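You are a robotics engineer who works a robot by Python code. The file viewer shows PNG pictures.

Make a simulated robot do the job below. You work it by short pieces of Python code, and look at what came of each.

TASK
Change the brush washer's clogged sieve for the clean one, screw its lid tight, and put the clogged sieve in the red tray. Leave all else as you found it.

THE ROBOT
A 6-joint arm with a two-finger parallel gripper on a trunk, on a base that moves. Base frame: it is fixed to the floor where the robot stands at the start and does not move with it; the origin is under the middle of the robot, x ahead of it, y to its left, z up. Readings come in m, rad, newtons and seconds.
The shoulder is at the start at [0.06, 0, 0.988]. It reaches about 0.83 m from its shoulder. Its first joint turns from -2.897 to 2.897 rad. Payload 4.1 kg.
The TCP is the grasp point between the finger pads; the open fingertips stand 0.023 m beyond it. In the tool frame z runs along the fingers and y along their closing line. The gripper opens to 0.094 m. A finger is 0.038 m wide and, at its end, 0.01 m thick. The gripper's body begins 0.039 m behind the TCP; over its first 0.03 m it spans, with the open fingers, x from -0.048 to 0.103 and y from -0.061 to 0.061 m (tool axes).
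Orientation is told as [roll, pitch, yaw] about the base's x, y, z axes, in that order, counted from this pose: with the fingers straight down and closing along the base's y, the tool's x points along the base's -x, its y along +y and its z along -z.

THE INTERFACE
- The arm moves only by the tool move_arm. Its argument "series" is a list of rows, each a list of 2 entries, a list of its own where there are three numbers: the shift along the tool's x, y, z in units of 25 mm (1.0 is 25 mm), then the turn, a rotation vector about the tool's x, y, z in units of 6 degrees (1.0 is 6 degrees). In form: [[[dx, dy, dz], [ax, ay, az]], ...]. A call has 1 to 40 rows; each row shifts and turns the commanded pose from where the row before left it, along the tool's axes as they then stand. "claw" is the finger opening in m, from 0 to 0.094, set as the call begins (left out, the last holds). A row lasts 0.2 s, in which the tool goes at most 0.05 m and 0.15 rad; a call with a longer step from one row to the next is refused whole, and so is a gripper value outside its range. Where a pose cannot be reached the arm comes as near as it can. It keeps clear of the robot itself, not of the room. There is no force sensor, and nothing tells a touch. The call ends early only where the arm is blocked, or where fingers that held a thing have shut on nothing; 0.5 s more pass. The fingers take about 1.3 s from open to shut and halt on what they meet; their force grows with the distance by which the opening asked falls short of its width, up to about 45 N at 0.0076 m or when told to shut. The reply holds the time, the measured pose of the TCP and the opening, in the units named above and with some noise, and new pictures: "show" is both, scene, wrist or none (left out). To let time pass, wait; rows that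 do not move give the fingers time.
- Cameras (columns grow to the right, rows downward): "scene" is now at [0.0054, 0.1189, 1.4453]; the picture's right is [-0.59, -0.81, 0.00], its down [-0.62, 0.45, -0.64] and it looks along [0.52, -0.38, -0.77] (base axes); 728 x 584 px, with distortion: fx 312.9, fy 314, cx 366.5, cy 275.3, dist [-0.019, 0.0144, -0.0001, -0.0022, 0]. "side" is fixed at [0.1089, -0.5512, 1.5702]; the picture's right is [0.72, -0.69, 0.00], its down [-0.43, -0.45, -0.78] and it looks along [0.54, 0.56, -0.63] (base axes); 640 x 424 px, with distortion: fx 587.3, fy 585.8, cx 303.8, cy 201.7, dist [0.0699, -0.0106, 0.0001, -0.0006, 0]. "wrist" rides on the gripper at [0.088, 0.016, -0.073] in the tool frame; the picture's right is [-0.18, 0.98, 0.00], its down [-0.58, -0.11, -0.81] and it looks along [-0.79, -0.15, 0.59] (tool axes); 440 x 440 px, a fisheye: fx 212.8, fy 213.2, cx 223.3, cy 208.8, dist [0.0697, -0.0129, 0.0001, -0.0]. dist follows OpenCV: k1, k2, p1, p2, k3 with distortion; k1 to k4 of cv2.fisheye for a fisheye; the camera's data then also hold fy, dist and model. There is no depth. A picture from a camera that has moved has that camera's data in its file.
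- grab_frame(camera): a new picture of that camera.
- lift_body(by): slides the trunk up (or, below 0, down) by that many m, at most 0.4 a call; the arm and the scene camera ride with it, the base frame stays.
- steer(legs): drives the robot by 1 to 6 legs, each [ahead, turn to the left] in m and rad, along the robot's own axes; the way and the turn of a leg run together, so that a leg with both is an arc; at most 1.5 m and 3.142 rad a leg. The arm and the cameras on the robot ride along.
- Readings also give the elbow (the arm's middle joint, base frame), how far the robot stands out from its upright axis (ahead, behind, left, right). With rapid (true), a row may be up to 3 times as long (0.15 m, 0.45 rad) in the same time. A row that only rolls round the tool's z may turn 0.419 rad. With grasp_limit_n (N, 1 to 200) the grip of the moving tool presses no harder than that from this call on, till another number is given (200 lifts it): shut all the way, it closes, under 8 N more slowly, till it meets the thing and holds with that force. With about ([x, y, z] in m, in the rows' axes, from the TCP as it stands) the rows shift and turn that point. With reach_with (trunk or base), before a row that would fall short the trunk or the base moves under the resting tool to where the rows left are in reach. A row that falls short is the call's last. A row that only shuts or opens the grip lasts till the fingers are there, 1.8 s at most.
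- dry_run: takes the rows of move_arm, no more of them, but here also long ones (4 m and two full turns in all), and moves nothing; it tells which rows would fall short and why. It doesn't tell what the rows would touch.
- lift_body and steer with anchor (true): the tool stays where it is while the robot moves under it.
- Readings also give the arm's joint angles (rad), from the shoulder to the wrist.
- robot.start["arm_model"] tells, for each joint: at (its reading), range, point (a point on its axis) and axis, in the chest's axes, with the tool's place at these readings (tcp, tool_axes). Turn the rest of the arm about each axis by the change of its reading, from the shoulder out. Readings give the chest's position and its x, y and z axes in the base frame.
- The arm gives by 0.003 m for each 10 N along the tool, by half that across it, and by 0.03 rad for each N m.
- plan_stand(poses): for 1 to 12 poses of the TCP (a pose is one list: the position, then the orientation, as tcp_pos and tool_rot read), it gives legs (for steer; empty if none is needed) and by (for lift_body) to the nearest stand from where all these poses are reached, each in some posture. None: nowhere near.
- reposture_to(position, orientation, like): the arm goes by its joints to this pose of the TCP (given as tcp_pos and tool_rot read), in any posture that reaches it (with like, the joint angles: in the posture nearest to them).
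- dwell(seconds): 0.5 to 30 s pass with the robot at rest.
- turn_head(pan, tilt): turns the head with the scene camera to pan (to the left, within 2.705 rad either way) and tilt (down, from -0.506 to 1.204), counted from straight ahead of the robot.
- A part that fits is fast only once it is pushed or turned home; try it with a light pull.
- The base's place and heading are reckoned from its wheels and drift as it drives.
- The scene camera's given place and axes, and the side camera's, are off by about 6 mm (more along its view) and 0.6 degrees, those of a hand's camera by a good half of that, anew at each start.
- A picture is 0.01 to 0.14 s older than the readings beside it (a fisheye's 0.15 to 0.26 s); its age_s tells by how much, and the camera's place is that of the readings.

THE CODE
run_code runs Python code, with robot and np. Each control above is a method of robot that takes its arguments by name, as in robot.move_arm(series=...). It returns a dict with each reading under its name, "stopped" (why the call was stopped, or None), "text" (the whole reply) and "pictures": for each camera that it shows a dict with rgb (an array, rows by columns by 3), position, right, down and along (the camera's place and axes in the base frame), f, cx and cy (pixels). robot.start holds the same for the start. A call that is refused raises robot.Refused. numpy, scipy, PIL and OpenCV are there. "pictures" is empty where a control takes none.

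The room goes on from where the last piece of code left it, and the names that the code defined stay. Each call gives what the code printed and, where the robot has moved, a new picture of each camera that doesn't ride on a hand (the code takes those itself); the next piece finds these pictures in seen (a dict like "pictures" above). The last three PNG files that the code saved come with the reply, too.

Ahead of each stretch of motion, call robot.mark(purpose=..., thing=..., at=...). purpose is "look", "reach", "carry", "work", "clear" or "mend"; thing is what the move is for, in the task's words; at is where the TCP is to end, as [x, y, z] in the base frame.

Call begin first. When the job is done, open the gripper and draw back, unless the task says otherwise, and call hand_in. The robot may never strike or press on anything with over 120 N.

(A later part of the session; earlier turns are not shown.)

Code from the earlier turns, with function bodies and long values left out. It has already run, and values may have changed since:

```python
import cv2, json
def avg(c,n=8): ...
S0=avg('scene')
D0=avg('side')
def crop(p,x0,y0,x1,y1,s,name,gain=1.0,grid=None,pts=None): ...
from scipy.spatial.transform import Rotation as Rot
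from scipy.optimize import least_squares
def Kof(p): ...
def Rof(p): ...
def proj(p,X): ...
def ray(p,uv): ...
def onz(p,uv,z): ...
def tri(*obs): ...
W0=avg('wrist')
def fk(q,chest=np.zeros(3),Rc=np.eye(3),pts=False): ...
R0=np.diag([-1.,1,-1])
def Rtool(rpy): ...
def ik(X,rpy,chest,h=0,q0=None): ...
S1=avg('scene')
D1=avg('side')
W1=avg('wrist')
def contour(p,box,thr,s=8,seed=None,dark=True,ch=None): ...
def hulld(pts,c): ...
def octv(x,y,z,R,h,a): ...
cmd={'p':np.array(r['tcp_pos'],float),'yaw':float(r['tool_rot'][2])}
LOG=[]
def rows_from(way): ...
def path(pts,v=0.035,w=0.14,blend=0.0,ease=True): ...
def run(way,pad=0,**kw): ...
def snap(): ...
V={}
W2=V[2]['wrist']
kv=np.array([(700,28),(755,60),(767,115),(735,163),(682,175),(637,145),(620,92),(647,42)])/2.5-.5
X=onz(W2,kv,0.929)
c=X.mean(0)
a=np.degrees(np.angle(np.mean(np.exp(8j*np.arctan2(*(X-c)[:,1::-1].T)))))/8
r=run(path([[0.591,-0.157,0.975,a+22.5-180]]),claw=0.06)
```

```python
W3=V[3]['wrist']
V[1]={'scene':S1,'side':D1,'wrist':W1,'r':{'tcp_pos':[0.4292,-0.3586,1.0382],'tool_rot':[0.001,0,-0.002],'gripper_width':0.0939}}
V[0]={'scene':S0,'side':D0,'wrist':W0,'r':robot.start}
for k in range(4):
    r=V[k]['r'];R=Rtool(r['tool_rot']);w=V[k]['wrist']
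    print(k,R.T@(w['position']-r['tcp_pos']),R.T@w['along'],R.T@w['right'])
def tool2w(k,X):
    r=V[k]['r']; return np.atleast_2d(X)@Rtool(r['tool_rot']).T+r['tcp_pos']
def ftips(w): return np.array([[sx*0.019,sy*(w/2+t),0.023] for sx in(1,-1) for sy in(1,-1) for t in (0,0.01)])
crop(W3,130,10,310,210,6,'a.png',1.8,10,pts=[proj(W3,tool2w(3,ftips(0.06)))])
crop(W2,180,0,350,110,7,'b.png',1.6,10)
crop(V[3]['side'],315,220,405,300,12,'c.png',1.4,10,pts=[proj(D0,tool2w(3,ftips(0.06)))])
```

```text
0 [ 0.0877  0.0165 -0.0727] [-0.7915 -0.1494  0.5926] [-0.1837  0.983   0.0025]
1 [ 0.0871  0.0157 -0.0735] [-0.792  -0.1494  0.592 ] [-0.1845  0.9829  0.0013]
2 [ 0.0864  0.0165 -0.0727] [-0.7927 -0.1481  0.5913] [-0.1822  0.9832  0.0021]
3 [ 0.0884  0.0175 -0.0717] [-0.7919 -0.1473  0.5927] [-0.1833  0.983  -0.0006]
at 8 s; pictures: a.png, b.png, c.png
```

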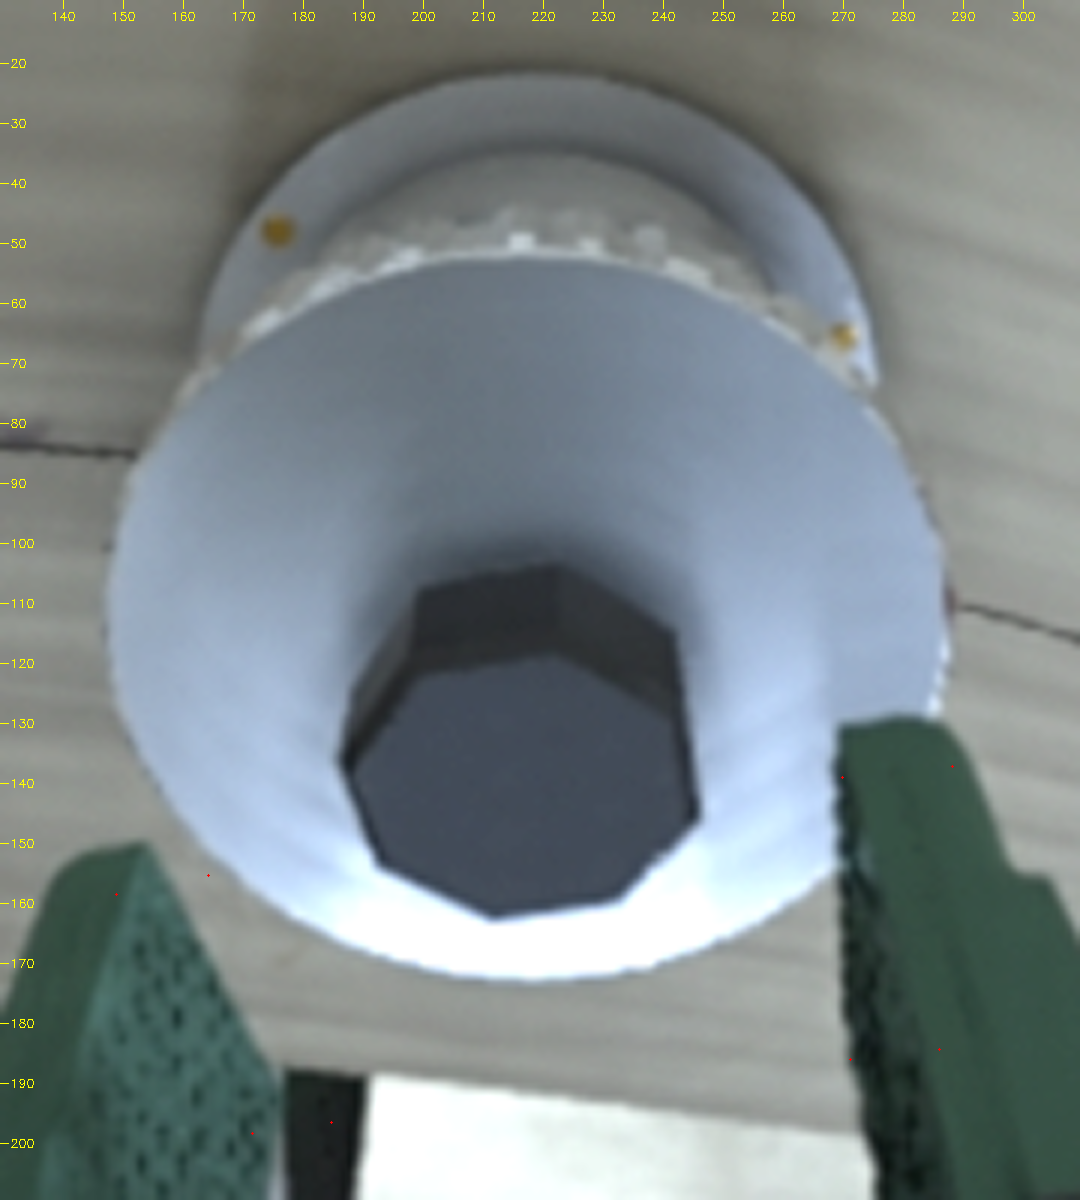

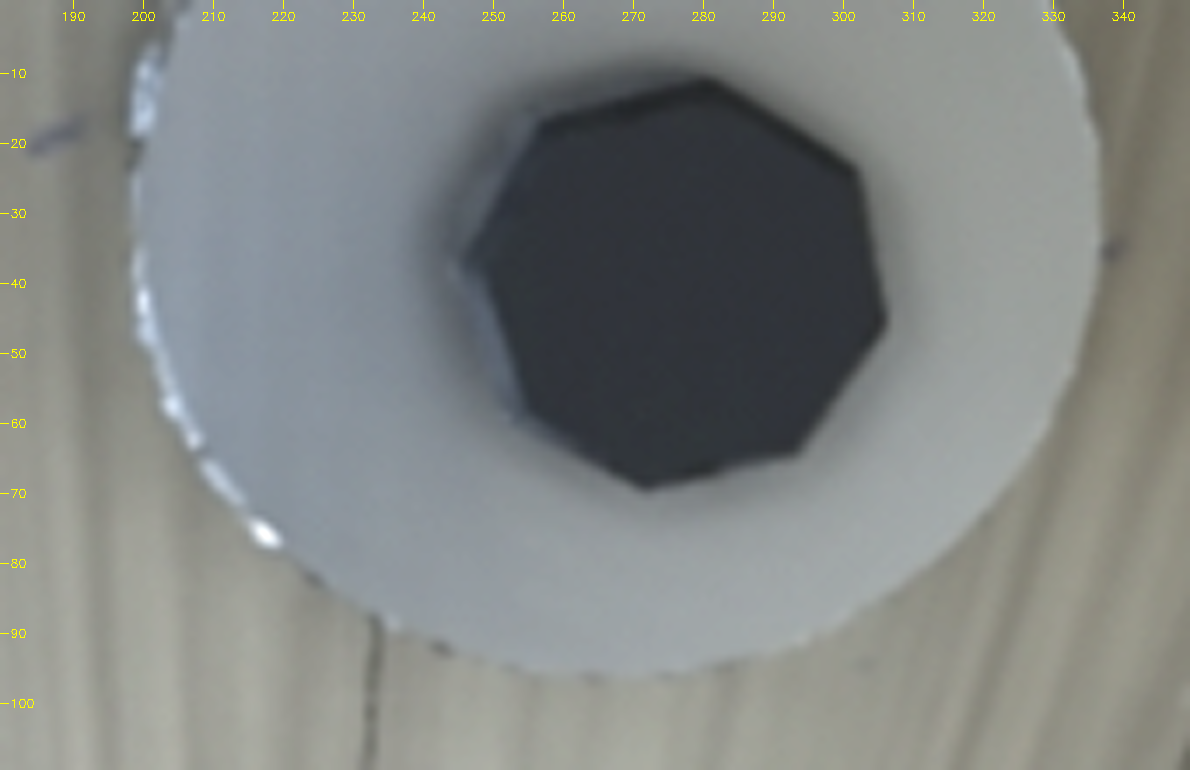

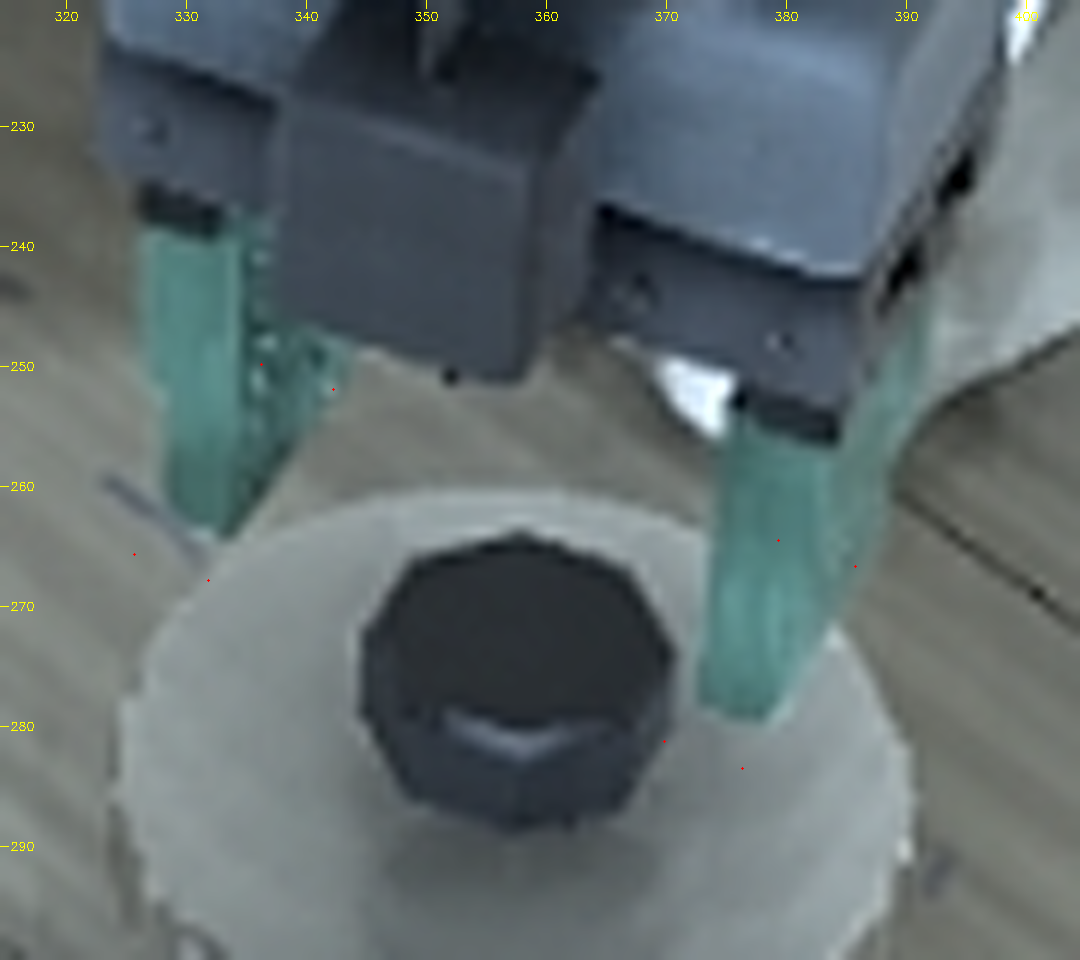

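```python
def px(pts,x0,y0,s): return np.array(pts,float)/s-.5+[x0,y0]
def mount():
    ps=[];Rs=[]
    for k in V:
        r=V[k]['r'];R=Rtool(r['tool_rot']);w=V[k]['wrist']; ps.append(R.T@(w['position']-r['tcp_pos'])); Rs.append(Rof(w)@R)
    return np.mean(ps,0),Rot.from_matrix(Rs).mean().as_matrix()
Mp,MR=mount(); Mp=np.array([0.0877,0.0163,-0.0728]); print(Mp,MR)
def adj(p,d):
    q=dict(p);R=Rof(p); q['position']=p['position']+R.T@d[:3]; R2=Rot.from_rotvec(d[3:]).as_matrix()@R
    q['right'],q['down'],q['along']=R2; return q
def wadj(p,d,c):
    q=dict(p);Rd=Rot.from_rotvec(d[3:]).as_matrix(); q['position']=c+Rd@(p['position']-c)+d[:3]
    q['right'],q['down'],q['along']=Rof(p)@Rd.T; return q
def toolpose(w):
    R=Rof(w).T@MR; return w['position']-R@Mp,R
TC=dict(W3);TC['position']=Mp;TC['right'],TC['down'],TC['along']=MR
for k in V: print(k,toolpose(V[k]['wrist'])[0],V[k]['r']['tcp_pos'],Rot.from_matrix(toolpose(V[k]['wrist'])[1]@R0.T).as_euler('xyz'))
# point observations: name -> list of (cam,view,uv)
PO={
 'screwA':[('side',0,(330.3,336.5)),('scene',1,(374.3,303)),('wrist',1,(356.5,120)),('scene',0,(333.7,257.7))],
 'screwB':[('side',0,(386.3,327.5)),('wrist',3,(269.8,65.6))],
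 'screwC':[('scene',1,(341.4,289.4)),('wrist',3,(175.8,48.0))],
 'mark1':[('side',0,(322,342.7)),('scene',1,(377.5,307.8)),('wrist',1,(358.7,110.3)),('wrist',2,(187.6,19))],
 'mark2':[('side',0,(392.7,292.5)),('wrist',2,(338.5,35.3))],
 'mark3':[('side',0,(314,242.3)),('scene',1,(283,302))],
 'mark4':[('side',0,(310.8,293.3)),('scene',1,(335,309.8)),('wrist',3,(132.5,81.5))],
 'mark5':[('scene',1,(313.8,354)),('wrist',3,(73.5,132.3)),('wrist',1,(424,96))],
 'cardBR':[('side',0,(380.5,259)),('scene',0,(283.5,229.8)),('scene',1,(314.4,267.8))],
 'cardTR':[('side',0,(462,109.7)),('scene',0,(245.3,119)),('scene',1,(275.3,148.7))],
 'cardTL':[('side',0,(310,27)),('scene',0,(52,157.7)),('scene',1,(57,201))],
 'stem':[('side',0,(477.6,231.7)),('scene',0,(295.6,176.7)),('scene',1,(326.5,207.2))],
 'sievec':[('side',0,(472.4,253.0)),('scene',0,(298.3,191)),('scene',1,(327.9,221.5)),('wrist',2,(425,103))],
}
KV={3:px([(552,652),(678,716),(700,820),(622,901),(493,921),(378,866),(348,780),(420,676)],130,10,6),
    2:px([(708,103),(852,182),(888,323),(800,454),(645,490),(528,412),(484,268),(553,142)],180,0,7)}
KB={3:px([(556,563),(676,632),(420,588)],130,10,6),2:px([(707,76),(857,164),(541,120)],180,0,7)}
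LID={('wrist',3):px([(520,257),(400,273),(280,330),(170,432),(118,530),(107,610),(122,730),(200,850),(330,940),(520,980),(700,955),(820,885),(942,660),(930,540),(850,400),(700,290)],130,10,6),
     ('wrist',2):px([(1055,5),(1095,130),(1101,250),(1070,390),(980,530),(820,635),(630,677),(480,658),(330,585),(220,450),(160,300),(165,100)],180,0,7),
     ('side',0):px([(470,140),(330,160),(220,235),(180,340),(220,460),(330,540),(470,570),(620,550),(735,470),(772,370),(740,260),(620,170)],305,245,9),
     ('scene',1):px([(385,120),(250,155),(160,235),(132,330),(180,445),(380,520),(550,480),(655,330),(620,225),(520,150)],330,240,12)}
FL={('wrist',3):px([(535,72),(400,98),(280,178),(215,290),(680,100),(790,190),(860,300)],130,10,6),
    ('side',0):px([(130,680),(160,790),(280,890),(470,937),(640,895),(745,790),(773,700)],305,245,9),
    ('scene',1):px([(120,620),(150,725),(250,795),(400,823),(540,790)],330,240,12),
    ('wrist',1):px([(130,325),(220,235),(330,187),(430,175)],315,100,10)}
FT=[(0.06,1,-1,(154.3,149.6)),(0.06,1,1,(268.8,130.2)),(0.06,-1,-1,(176.8,190)),
    (0.0701,1,-1,(146.1,151.5)),(0.0701,1,1,(278.2,129.3)),(0.0701,-1,-1,(169.5,192.5)),
    (0.0939,1,-1,(127.5,155)),(0.0939,1,1,(301.7,127.2)),(0.0939,-1,-1,(153.7,194)),(0.0939,-1,1,(297,178))]
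FS=[(3,0.06,-1,-1,(333.5,264.5)),(3,0.06,-1,1,(372.4,278.3))]
def circres(p,uv,c,z,R):
    X=onz(p,uv,z); d=np.linalg.norm(X[:,:2]-c,axis=1)-R
    return d/np.linalg.norm(X-p['position'],axis=1)*p['f']*0.85
class Par:
    def __init__(s): s.n={};s.x=[];s.sc=[]
    def add(s,n,v,sc=1e-3):
        v=np.atleast_1d(v).astype(float); s.n[n]=slice(len(s.x),len(s.x)+len(v)); s.x+=list(v); s.sc+=list(np.ones(len(v))*sc)
    def un(s,x): return {k:x[v] for k,v in s.n.items()}
def camof(g,c,k):
    p=V[k][c]
    if c=='side': return adj(p,g['side'])
    if c=='wrist' and ('v',k) in g: p=wadj(p,g['v',k],np.array(V[k]['r']['tcp_pos']))
    if k==0: p=wadj(p,np.r_[g['odo'][:2],0,0,0,g['odo'][2]],np.zeros(3))
    return adj(p,g[c])
EXTRA=[];EXP={}
def BA(views):
    P=Par()
    for n in('wrist','side','scene'): P.add(n,np.zeros(6))
    for k in views: P.add(('v',k),np.zeros(6))
    P.add('odo',np.zeros(3)); P.add('c',[0.591,-0.155]); P.add('knob',[0.927,0.0195,0.016,np.radians(42)]); P.add('lid',[0.905,0.05]); P.add('fl',[0.82,0.058]); P.add('f',[0,0,0])
    for n,o in PO.items(): P.add(n,tri(*[(V[k][c],uv) for c,k,uv in o])[0])
    for n,v in EXP.items(): P.add(n,v)
    def f(x,rep=False):
        g=P.un(x);res={};cache={}
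        def C(c,k):
            if (c,k) not in cache: cache[c,k]=camof(g,c,k)
            return cache[c,k]
        res['pw']=g['wrist']/[.002,.002,.004,.004,.004,.004]; res['ps']=g['side']/[.004,.004,.008,.007,.007,.007]; res['pc']=g['scene']/[.004,.004,.008,.007,.007,.007]
        for k in views: res['v',k]=g['v',k]/[.0004,.0004,.0004,.001,.001,.001]
        res['odo']=g['odo']/[.003,.003,.004]; res['f']=g['f']/0.0015
        for n,o in PO.items(): res[n]=np.concatenate([proj(C(c,k),g[n])[0]-uv for c,k,uv in o])/0.7
        O=octv(*g['c'],*g['knob'])
        for k in KV:
            pr=proj(C('wrist',k),O)
            for nm,obs,pp in(('kv',KV[k],pr[:8]),('kb',KB[k],pr[8:])):
                res[nm,k]=np.concatenate([pp[np.argmin(np.linalg.norm(pp-o,axis=1))]-o for o in obs])/0.8
        res['kt']=np.concatenate([proj(C(c,k),np.r_[g['c'],g['knob'][0]])[0]-uv for c,k,uv in(('scene',1,(362,259.0)),('side',0,(357.8,272.9)),('wrist',1,(375,192)))])/0.7
        for (c,k),uv in LID.items(): res['lid',c,k]=circres(C(c,k),uv,g['c'],*g['lid'])/0.8
        for (c,k),uv in FL.items(): res['fl',c,k]=circres(C(c,k),uv,g['c'],*g['fl'])/0.8
        T=adj(TC,g['wrist'])
        fp=lambda w,sx,sy:np.array([sx*(0.019+g['f'][0]),sy*(w/2+g['f'][1]),0.023+g['f'][2]])
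        res['ft']=np.concatenate([(proj(T,fp(w,sx,sy))[0]-uv)/[1,1.5 if sx>0 else 4] for w,sx,sy,uv in FT])
        o=[]
        for k,w,sx,sy,uv in FS:
            t,R=toolpose(wadj(V[k]['wrist'],g['v',k],np.array(V[k]['r']['tcp_pos']))); o.append(proj(C('side',0),t+R@fp(w,sx,sy))[0]-uv)
        res['fs']=np.concatenate(o)/0.7
        for e in EXTRA: e(g,C,res)
        if rep: return res
        return np.concatenate([np.ravel(v) for v in res.values()])
    s=least_squares(f,P.x,x_scale=P.sc,loss='soft_l1',f_scale=1.5,max_nfev=40)
    sd=P.un(np.sqrt(np.diag(np.linalg.pinv(s.jac.T@s.jac)))); g=P.un(s.x)
    for k in g: print(k,g[k],'+-',(sd[k]*1000).round(1))
    print({k:round(float(np.sqrt(np.mean(np.square(v)))),2) for k,v in f(s.x,True).items()})
    return g
G=BA([0,1,2,3])
```

```text
[ 0.0877  0.0163 -0.0728] [[-0.1834  0.983   0.0013]
 [-0.5823 -0.1076 -0.8058]
 [-0.792  -0.1486  0.5921]]
2 [ 0.555  -0.2156  1.0075] [0.5545, -0.2143, 1.0075] [-0.0029 -0.0029 -1.3988]
3 [ 0.5923 -0.1585  0.9732] [0.5912, -0.1574, 0.9744] [ 0.005   0.0013 -2.8009]
1 [ 0.4298 -0.3593  1.0389] [0.4292, -0.3586, 1.0382] [ 0.001  -0.0002 -0.0031]
0 [ 0.2421 -0.3594  1.0379] [0.2422, -0.3595, 1.0381] [-0.0001  0.0008 -0.0013]
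wrist [ 0.0039  0.      0.0074  0.0081 -0.0012 -0.0099] +- [0.4 1.1 1.2 4.  2.7 3.3]
side [-0.0002 -0.0005 -0.0078  0.0049  0.0018 -0.0035] +- [3.1 3.1 5.1 3.3 3.6 4.4]
scene [-0.0015 -0.0021  0.0052 -0.0025  0.0004  0.002 ] +- [2.9 2.8 4.5 3.7 3.8 4.4]
('v', 0) [ 0.  0. -0.  0.  0. -0.] +- [0.4 0.4 0.4 1.  1.  1. ]
('v', 1) [ 0.0003 -0.0002  0.0001  0.0002 -0.0003 -0.0007] +- [0.5 0.4 0.4 1.  1.  1.2]
('v', 2) [-0.0003  0.0006  0.0002  0.0002  0.0002  0.0004] +- [0.4 0.5 0.4 1.  1.  1. ]
('v', 3) [-0.     -0.0002 -0.0004 -0.0003  0.0002 -0.    ] +- [0.4 0.4 0.4 1.  1.  1. ]
odo [ 0.0007 -0.0002  0.001 ] +- [1.9 2.2 2.6]
c [ 0.5939 -0.1589] +- [0.5 0.5]
knob [0.93   0.0187 0.0161 0.7303] +- [1.5 0.2 0.9 9.3]
lid [0.9075 0.0499] +- [1.6 0.3]
fl [0.8217 0.0586] +- [2.1 0.6]
f [-0.0007  0.0009 -0.0001] +- [0.5 0.4 1.3]
screwA [ 0.5404 -0.1557  0.8219] +- [1.4 1.1 2.6]
screwB [ 0.6189 -0.2066  0.8217] +- [0.9 0.8 2.5]
screwC [ 0.6233 -0.1146  0.8208] +- [1. 1. 3.]
mark1 [ 0.5239 -0.1542  0.82  ] +- [0.9 0.9 2.2]
mark2 [ 0.6903 -0.162   0.815 ] +- [2.  1.  3.7]
mark3 [0.678  0.0203 0.8172] +- [2.5 2.1 3.5]
mark4 [ 0.5845 -0.068   0.8175] +- [1.  1.2 2.3]
mark5 [0.5124 0.0288 0.8119] +- [2.4 2.5 3.6]
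cardBR [ 0.7312 -0.0973  0.8176] +- [2.7 1.6 3.9]
cardTR [ 0.8805 -0.119   1.0796] +- [3.6 1.9 2.7]
cardTL [0.9407 0.3018 1.0794] +- [6.2 4.3 4. ]
stem [ 0.8437 -0.2129  0.8927] +- [3.2 1.5 3.3]
sievec [ 0.8442 -0.2126  0.8399] +- [3.  1.2 3.3]
{'pw': 1.71, 'ps': 0.55, 'pc': 0.42, ('v', 0): 0.0, ('v', 1): 0.51, ('v', 2): 0.77, ('v', 3): 0.45, 'odo': 0.21, 'f': 0.45, 'screwA': 0.4, 'screwB': 0.45, 'screwC': 0.06, 'mark1': 0.55, 'mark2': 0.56, 'mark3': 0.27, 'mark4': 0.69, 'mark5': 9.34, 'cardBR': 1.05, 'cardTR': 0.22, 'cardTL': 0.35, 'stem': 0.27, 'sievec': 0.42, ('kv', 3): 1.21, ('kb', 3): 1.28, ('kv', 2): 1.26, ('kb', 2): 4.0, 'kt': 0.66, ('lid', 'wrist', 3): 0.5, ('lid', 'wrist', 2): 0.65, ('lid', 'side', 0): 0.62, ('lid', 'scene', 1): 0.44, ('fl', 'wrist', 3): 0.75, ('fl', 'side', 0): 0.5, ('fl', 'scene', 1): 0.54, ('fl', 'wrist', 1): 0.83, 'ft': 0.33, 'fs': 0.37}
at 8 s; pictures: none, as the robot has not moved
```

```python
PO['mark5']=[('scene',1,(313.8,354)),('wrist',3,(73.5,132.3))]
PO['mark6']=[('scene',1,(340.5,346.5)),('wrist',3,(112,144)),('wrist',1,(424,96))]
KB[2]=KB[2][:1]
G=BA([0,1,2,3])
def circ(c,z,R,n=90):
    t=np.linspace(0,2*np.pi,n,endpoint=False); return np.c_[c[0]+R*np.cos(t),c[1]+R*np.sin(t),np.full(n,z)]
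for k,box,nm in((2,(180,0,350,110),'a.png'),(3,(130,10,310,210),'b.png')):
    C=camof(G,'wrist',k); crop(C,*box,6,nm,2.2,10,pts=[proj(C,octv(*G['c'],*G['knob'])[:8]),proj(C,octv(*G['c'],*G['knob'])[8:]),proj(C,circ(G['c'],*G['lid'])),proj(C,circ(G['c'],*G['fl']))])
```

```text
wrist [ 0.0044 -0.0003  0.0068  0.0127  0.0007 -0.0039] +- [0.4 1.1 1.2 4.  2.5 2.7]
side [ 0.0003 -0.0004 -0.0094  0.0047  0.0026 -0.0049] +- [3.1 3.1 5.2 3.3 3.6 4.6]
scene [-0.0019 -0.0025  0.005  -0.0015 -0.0001 -0.0008] +- [2.9 2.8 4.4 3.7 3.8 4.2]
('v', 0) [ 0.  0. -0. -0. -0.  0.] +- [0.4 0.4 0.4 1.  1.  1. ]
('v', 1) [ 0.0003 -0.0002 -0.     -0.0002 -0.0003 -0.0006] +- [0.4 0.4 0.4 1.  1.  1.1]
('v', 2) [-0.0002  0.0006  0.0003  0.0002 -0.0001  0.0003] +- [0.4 0.5 0.5 1.  1.  1. ]
('v', 3) [-0.0001 -0.0002 -0.0003 -0.0002  0.0003  0.    ] +- [0.4 0.4 0.4 1.  1.  1. ]
odo [0.0006 0.0001 0.0012] +- [1.9 2.2 2.6]
c [ 0.5935 -0.1587] +- [0.4 0.5]
knob [0.93   0.0186 0.0171 0.7382] +- [1.5 0.2 0.9 9.2]
lid [0.9075 0.0501] +- [1.6 0.3]
fl [0.8212 0.0586] +- [2.  0.6]
f [-0.0005  0.0011 -0.0002] +- [0.5 0.4 1.3]
screwA [ 0.5407 -0.1556  0.8206] +- [1.4 1.1 2.6]
screwB [ 0.6184 -0.2062  0.8211] +- [0.8 0.8 2.5]
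screwC [ 0.6228 -0.1139  0.8215] +- [1. 1. 3.]
mark1 [ 0.5232 -0.1547  0.8199] +- [0.8 0.9 2.2]
mark2 [ 0.6892 -0.1622  0.8154] +- [1.9 1.  3.6]
mark3 [0.6777 0.0206 0.8174] +- [2.5 2.1 3.5]
mark4 [ 0.5838 -0.0675  0.8181] +- [0.9 1.2 2.3]
mark5 [0.5134 0.0288 0.8176] +- [1.4 1.8 2.4]
cardBR [ 0.7309 -0.0972  0.8176] +- [2.7 1.6 3.8]
cardTR [ 0.88   -0.1195  1.0798] +- [3.6 1.8 2.7]
cardTL [0.9396 0.3006 1.0809] +- [6.2 4.2 3.9]
stem [ 0.8433 -0.2132  0.8926] +- [3.2 1.5 3.3]
sievec [ 0.844  -0.2126  0.8391] +- [3.  1.2 3.3]
mark6 [ 0.4939 -0.0261  0.8176] +- [1.2 1.5 2.3]
{'pw': 1.77, 'ps': 0.65, 'pc': 0.42, ('v', 0): 0.0, ('v', 1): 0.45, ('v', 2): 0.75, ('v', 3): 0.45, 'odo': 0.21, 'f': 0.46, 'screwA': 0.2, 'screwB': 0.27, 'screwC': 0.09, 'mark1': 0.6, 'mark2': 0.44, 'mark3': 0.15, 'mark4': 0.59, 'mark5': 0.01, 'cardBR': 0.99, 'cardTR': 0.17, 'cardTL': 0.35, 'stem': 0.26, 'sievec': 0.61, 'mark6': 0.63, ('kv', 3): 1.13, ('kb', 3): 1.26, ('kv', 2): 1.12, ('kb', 2): 3.67, 'kt': 0.54, ('lid', 'wrist', 3): 0.54, ('lid', 'wrist', 2): 0.75, ('lid', 'side', 0): 0.58, ('lid', 'scene', 1): 0.37, ('fl', 'wrist', 3): 0.63, ('fl', 'side', 0): 0.49, ('fl', 'scene', 1): 0.53, ('fl', 'wrist', 1): 0.69, 'ft': 0.28, 'fs': 0.37}
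at 8 s; pictures: a.png, b.png
```

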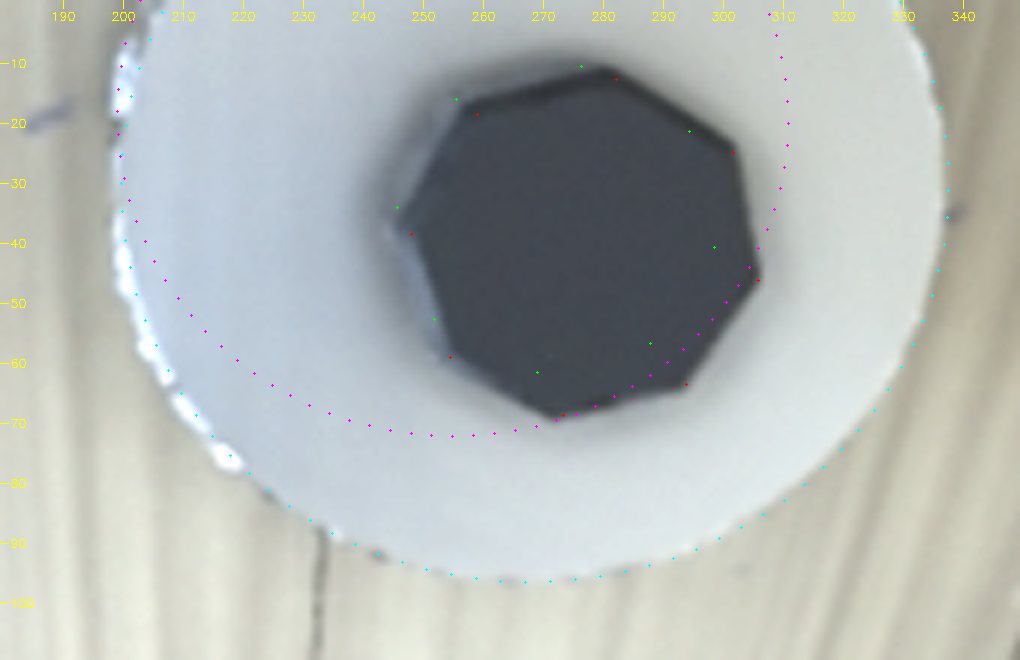

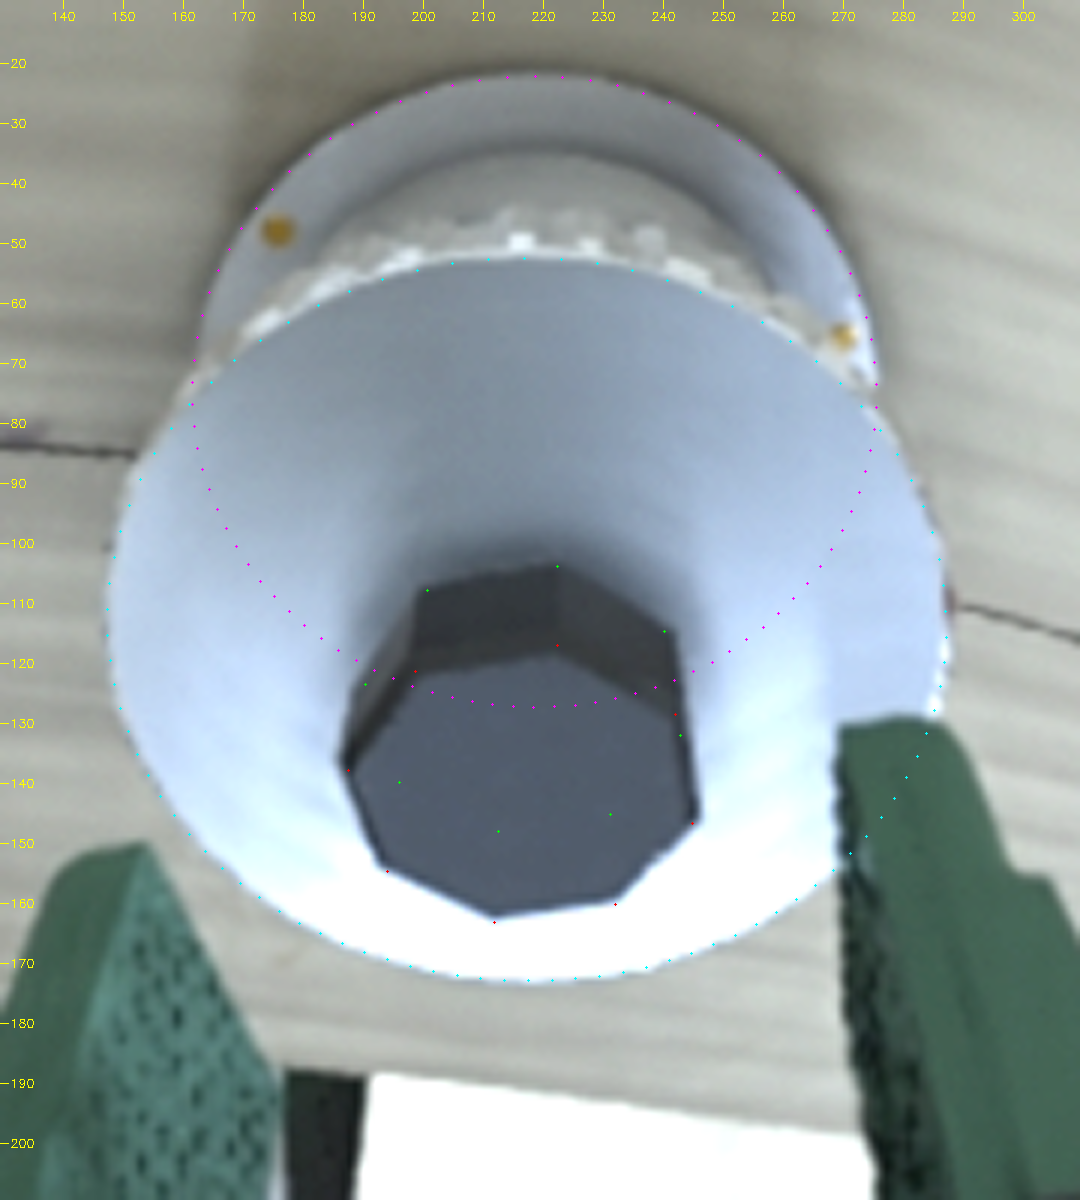

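```python
del KB[2]; KB[2]=px([(535,113)],180,0,7)
r=run(path([[0.5932,-0.1584,0.9345,-160.3]],v=0.02))
V[4]=snap()
C=camof(G,'wrist',4); print(toolpose(V[4]['wrist'])[0])
crop(C,100,20,340,260,5,'a.png',2.2,10,pts=[proj(C,octv(*G['c'],*G['knob'])[:8]),proj(C,octv(*G['c'],*G['knob'])[8:]),proj(C,circ(G['c'],*G['lid'])),proj(C,circ(G['c'],*G['fl']))])
crop(V[4]['side'],305,220,415,360,7,'b.png',1.4,10)
```

```text
t 8.8 n 4 tcp [0.5932, -0.1578, 0.9335] rot [0.0, -0.004, -2.802] err mm [ 0.   0.6 -1. ] yaw cmd -160.3 err -0.24 w 0.06 q [0.428, 0.188, 0.0, 2.054, -0.003, 0.902, 2.374] chest [0.1878, -0.001, 0.9916]  
[ 0.594  -0.1582  0.9321]
at 9 s; pictures: scene, side, a.png, b.png
```

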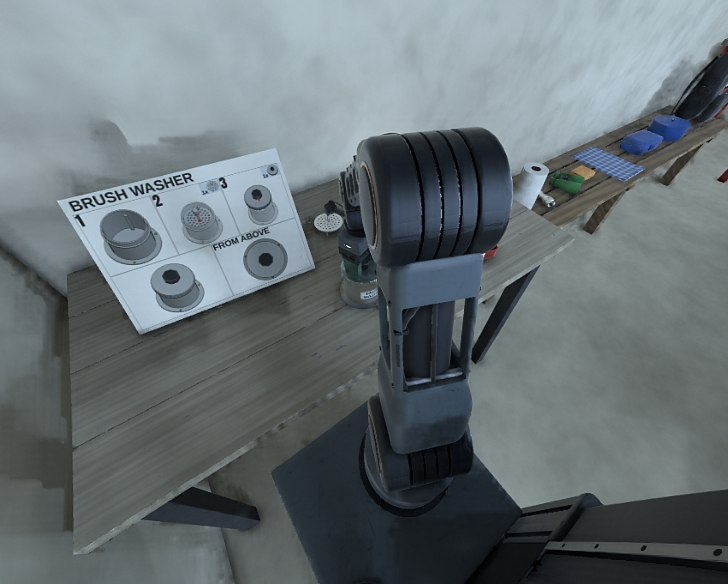

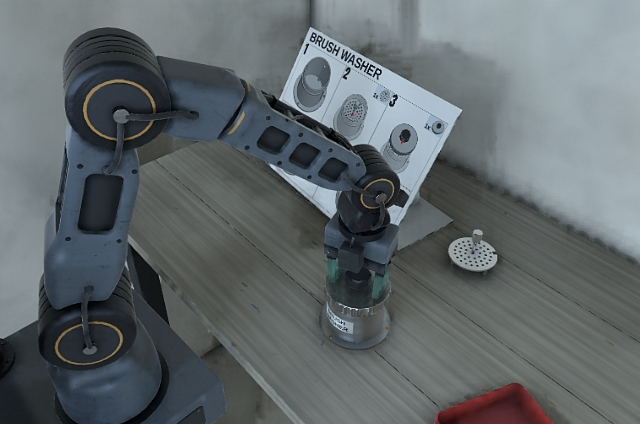

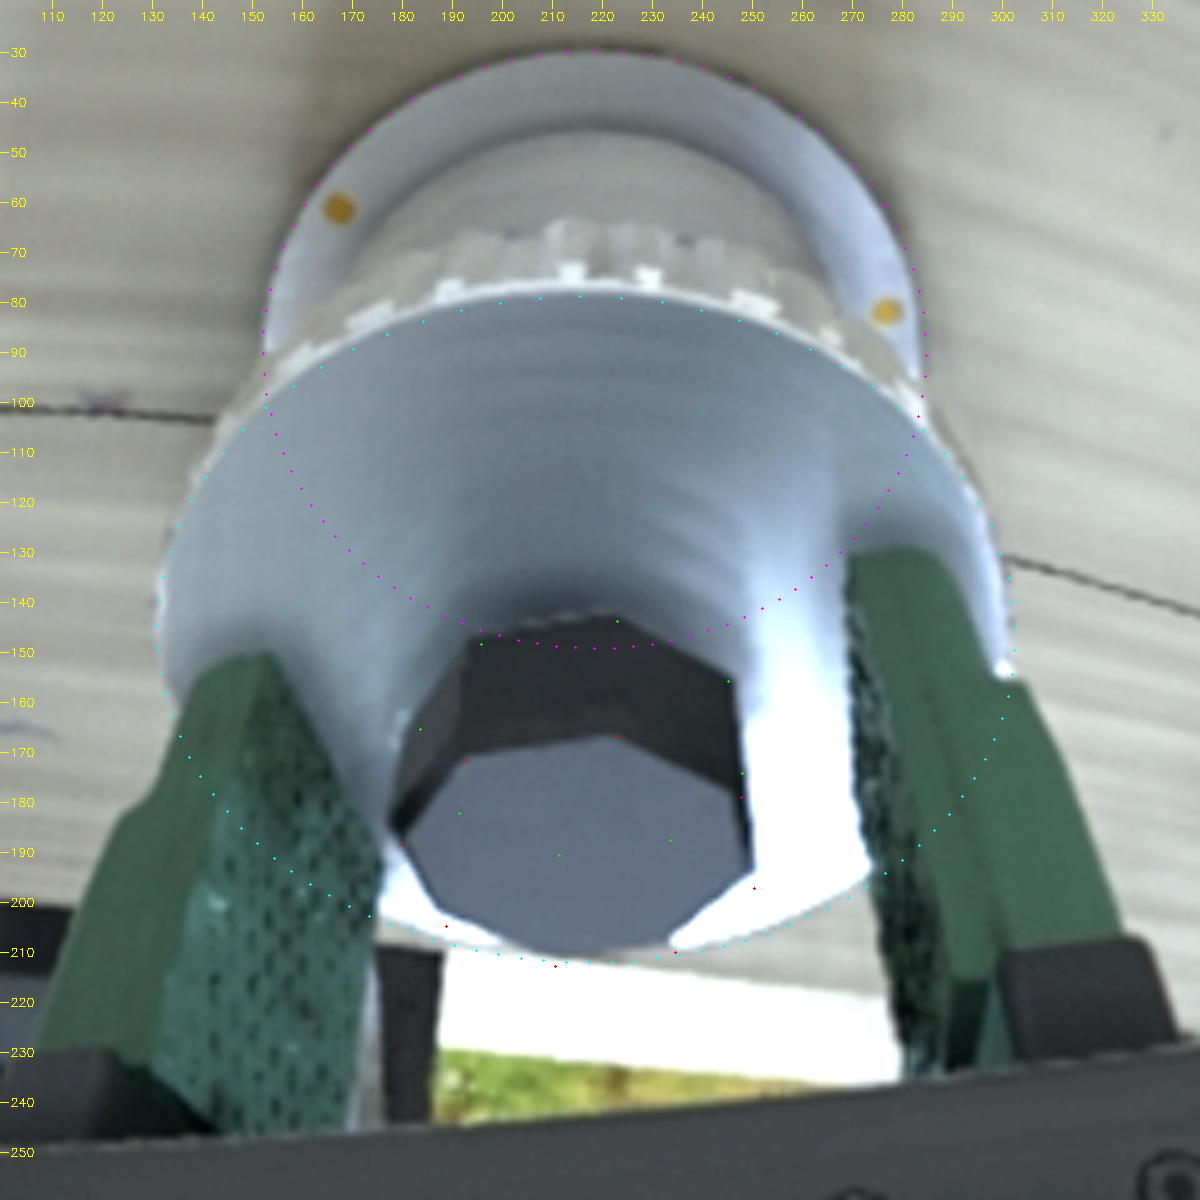

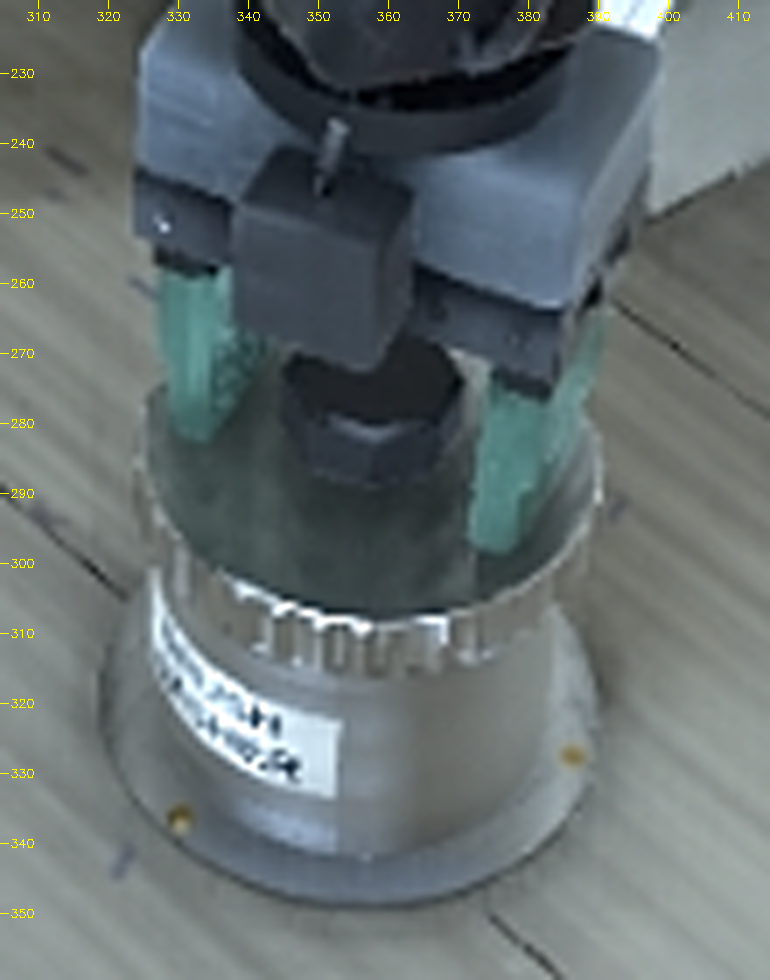

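```python
r=run([],pad=1,claw=0.0)
V[5]=snap()
robot.mark(purpose='work',thing="brush washer's lid",at=[0.5932,-0.1584,0.939])
r=run(path([[0.5932,-0.1584,0.936,-50]],w=0.148))
V[6]=snap()
for k,nm in((5,'a.png'),(6,'b.png')):
    C=camof(G,'wrist',k); print(toolpose(V[k]['wrist'])[0])
    crop(C,100,20,340,260,4,nm,2.0,10,pts=[proj(C,circ(G['c'],*G['lid'])),proj(C,circ(G['c'],*G['fl']))])
crop(V[6]['side'],305,220,415,360,7,'c.png',1.4,10)
```

```text
t 10.2 n 1 tcp [0.5933, -0.1577, 0.9334] rot [0.0, -0.004, -2.802] err mm [ 0.1  0.7 -1.1] yaw cmd -160.3 err -0.24 w 0.0384 q [0.428, 0.188, 0.0, 2.054, -0.002, 0.902, 2.374] chest [0.1878, -0.001, 0.9916]  
t 13.6 n 15 tcp [0.5942, -0.1582, 0.9345] rot [0.0, 0.002, -0.872] err mm [ 1.   0.2 -1.5] yaw cmd -50.0 err 0.04 w 0.0384 q [0.429, 0.187, 0.0, 2.054, 0.002, 0.904, 0.44] chest [0.1875, -0.0008, 0.9916]  
[ 0.5941 -0.1581  0.9319]
[ 0.5932 -0.1604  0.9326]
at 14 s; pictures: scene, side, a.png, b.png, c.png
```

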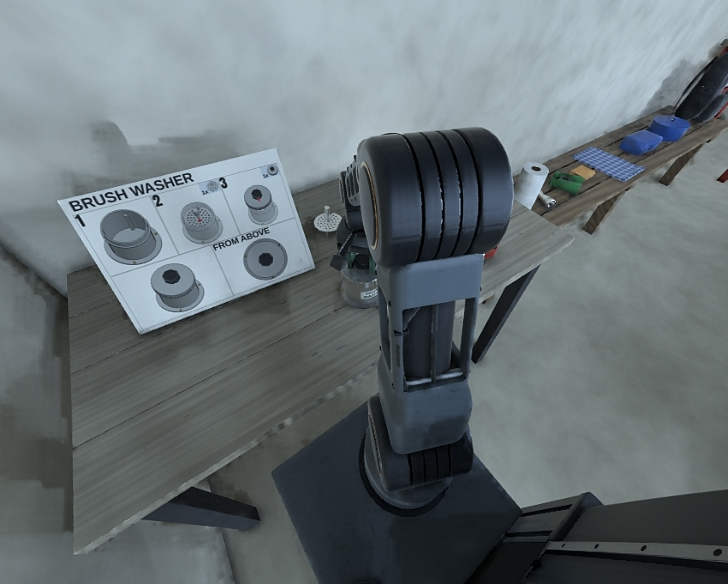

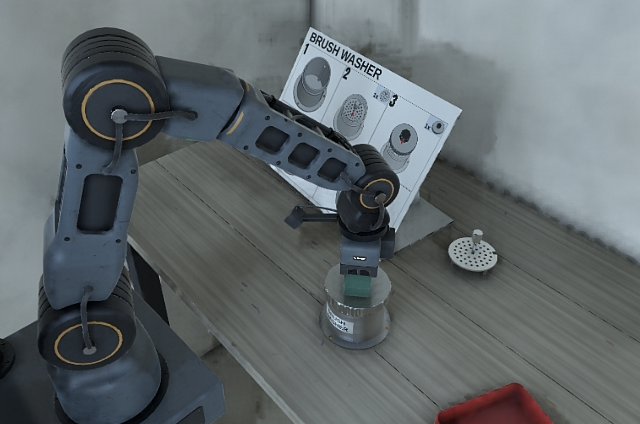

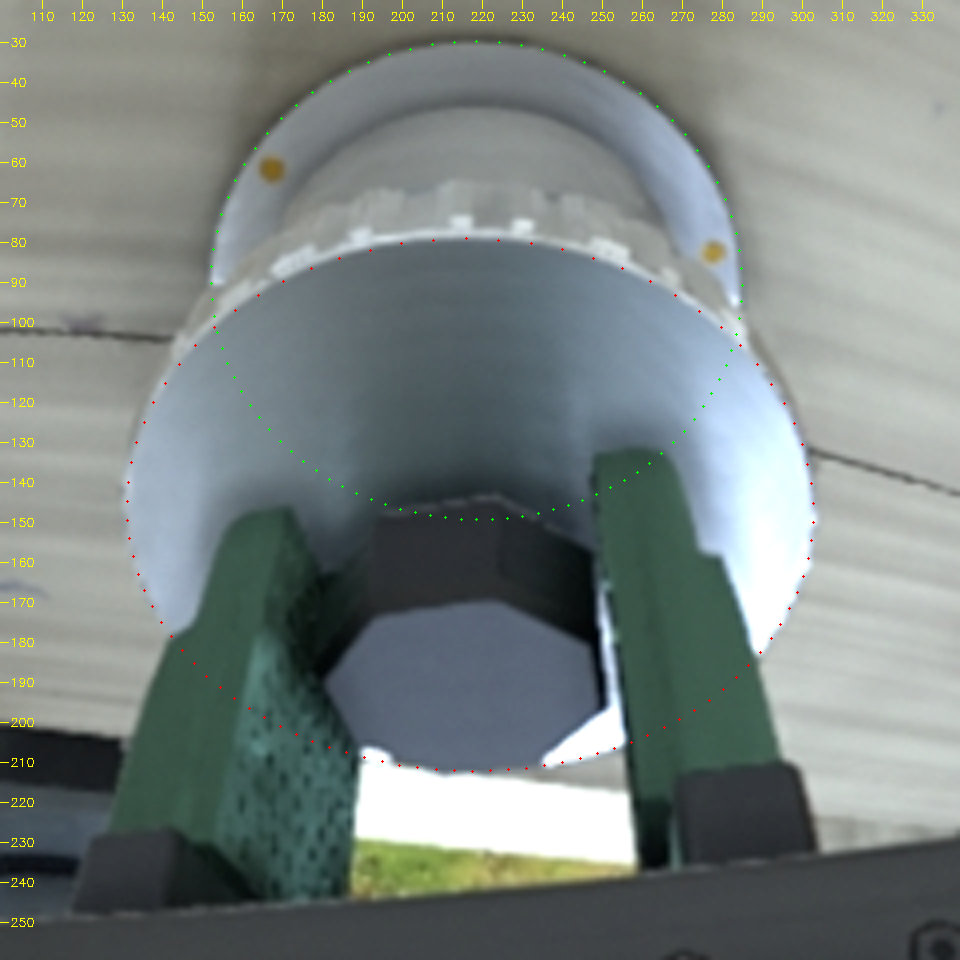

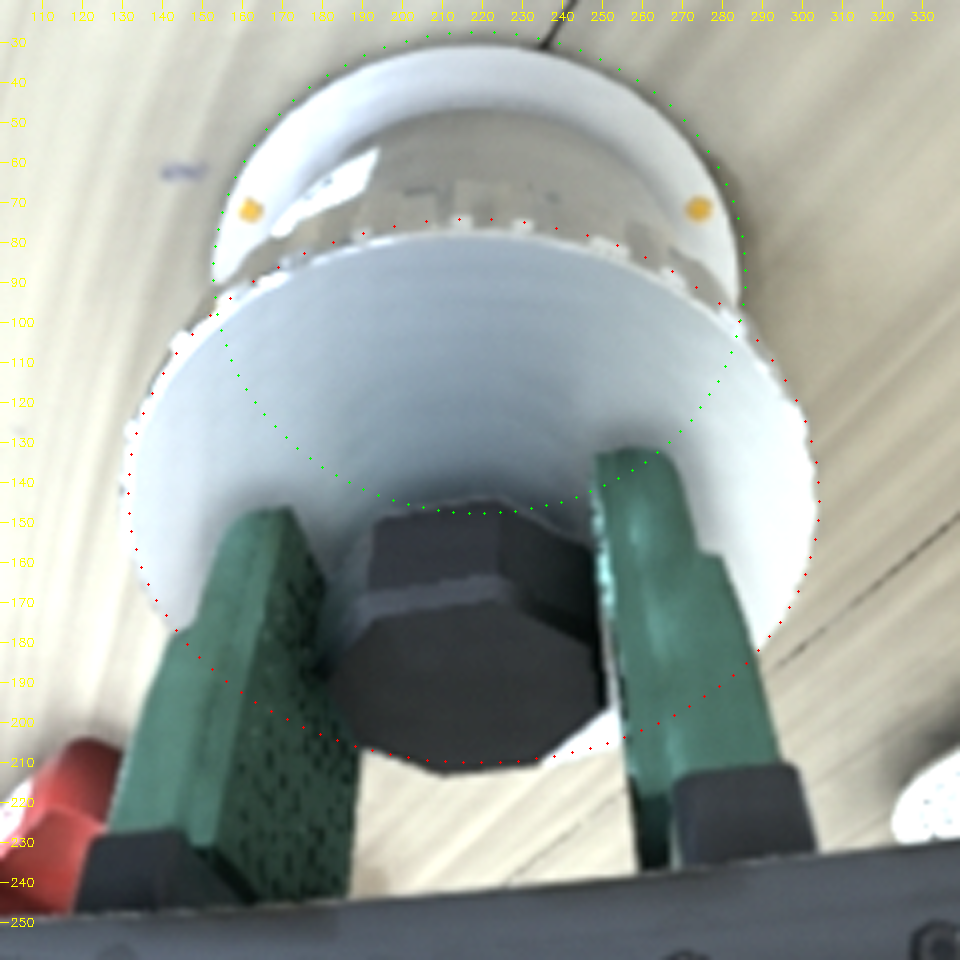

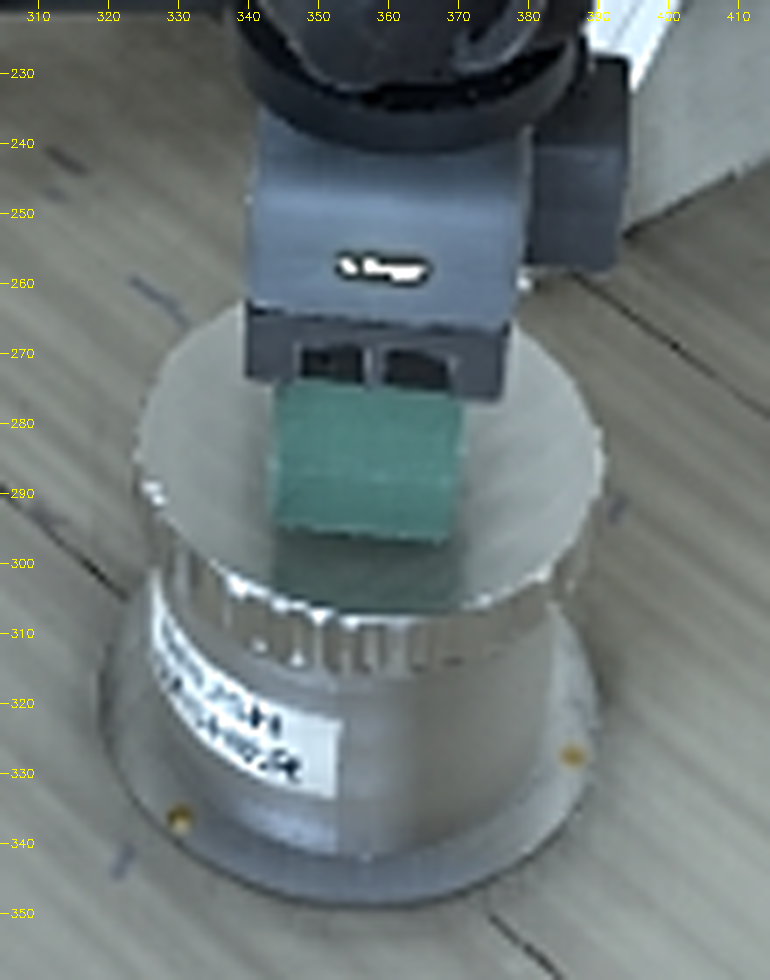

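```python
r=run(path([[0.5932,-0.1584,0.9405,143]],w=0.148))
V[7]=snap()
C=camof(G,'wrist',7); print(toolpose(V[7]['wrist'])[0])
crop(C,100,20,340,260,4,'a.png',1.6,10,pts=[proj(C,circ(G['c'],*G['lid'])),proj(C,circ(G['c'],*G['fl']))])
crop(V[7]['side'],305,220,415,360,7,'c.png',1.4,10)
```

```text
t 18.7 n 24 tcp [0.5928, -0.1586, 0.9345] rot [0.0, 0.0, 2.493] err mm [-0.4 -0.2 -6. ] yaw cmd 143.0 err -0.16 w 0.0384 q [0.429, 0.182, 0.0, 2.053, 0.0, 0.908, -2.925] chest [0.1889, 0.0005, 0.9911]  
[ 0.5942 -0.159   0.9355]
at 19 s; pictures: scene, side, a.png, c.png
```

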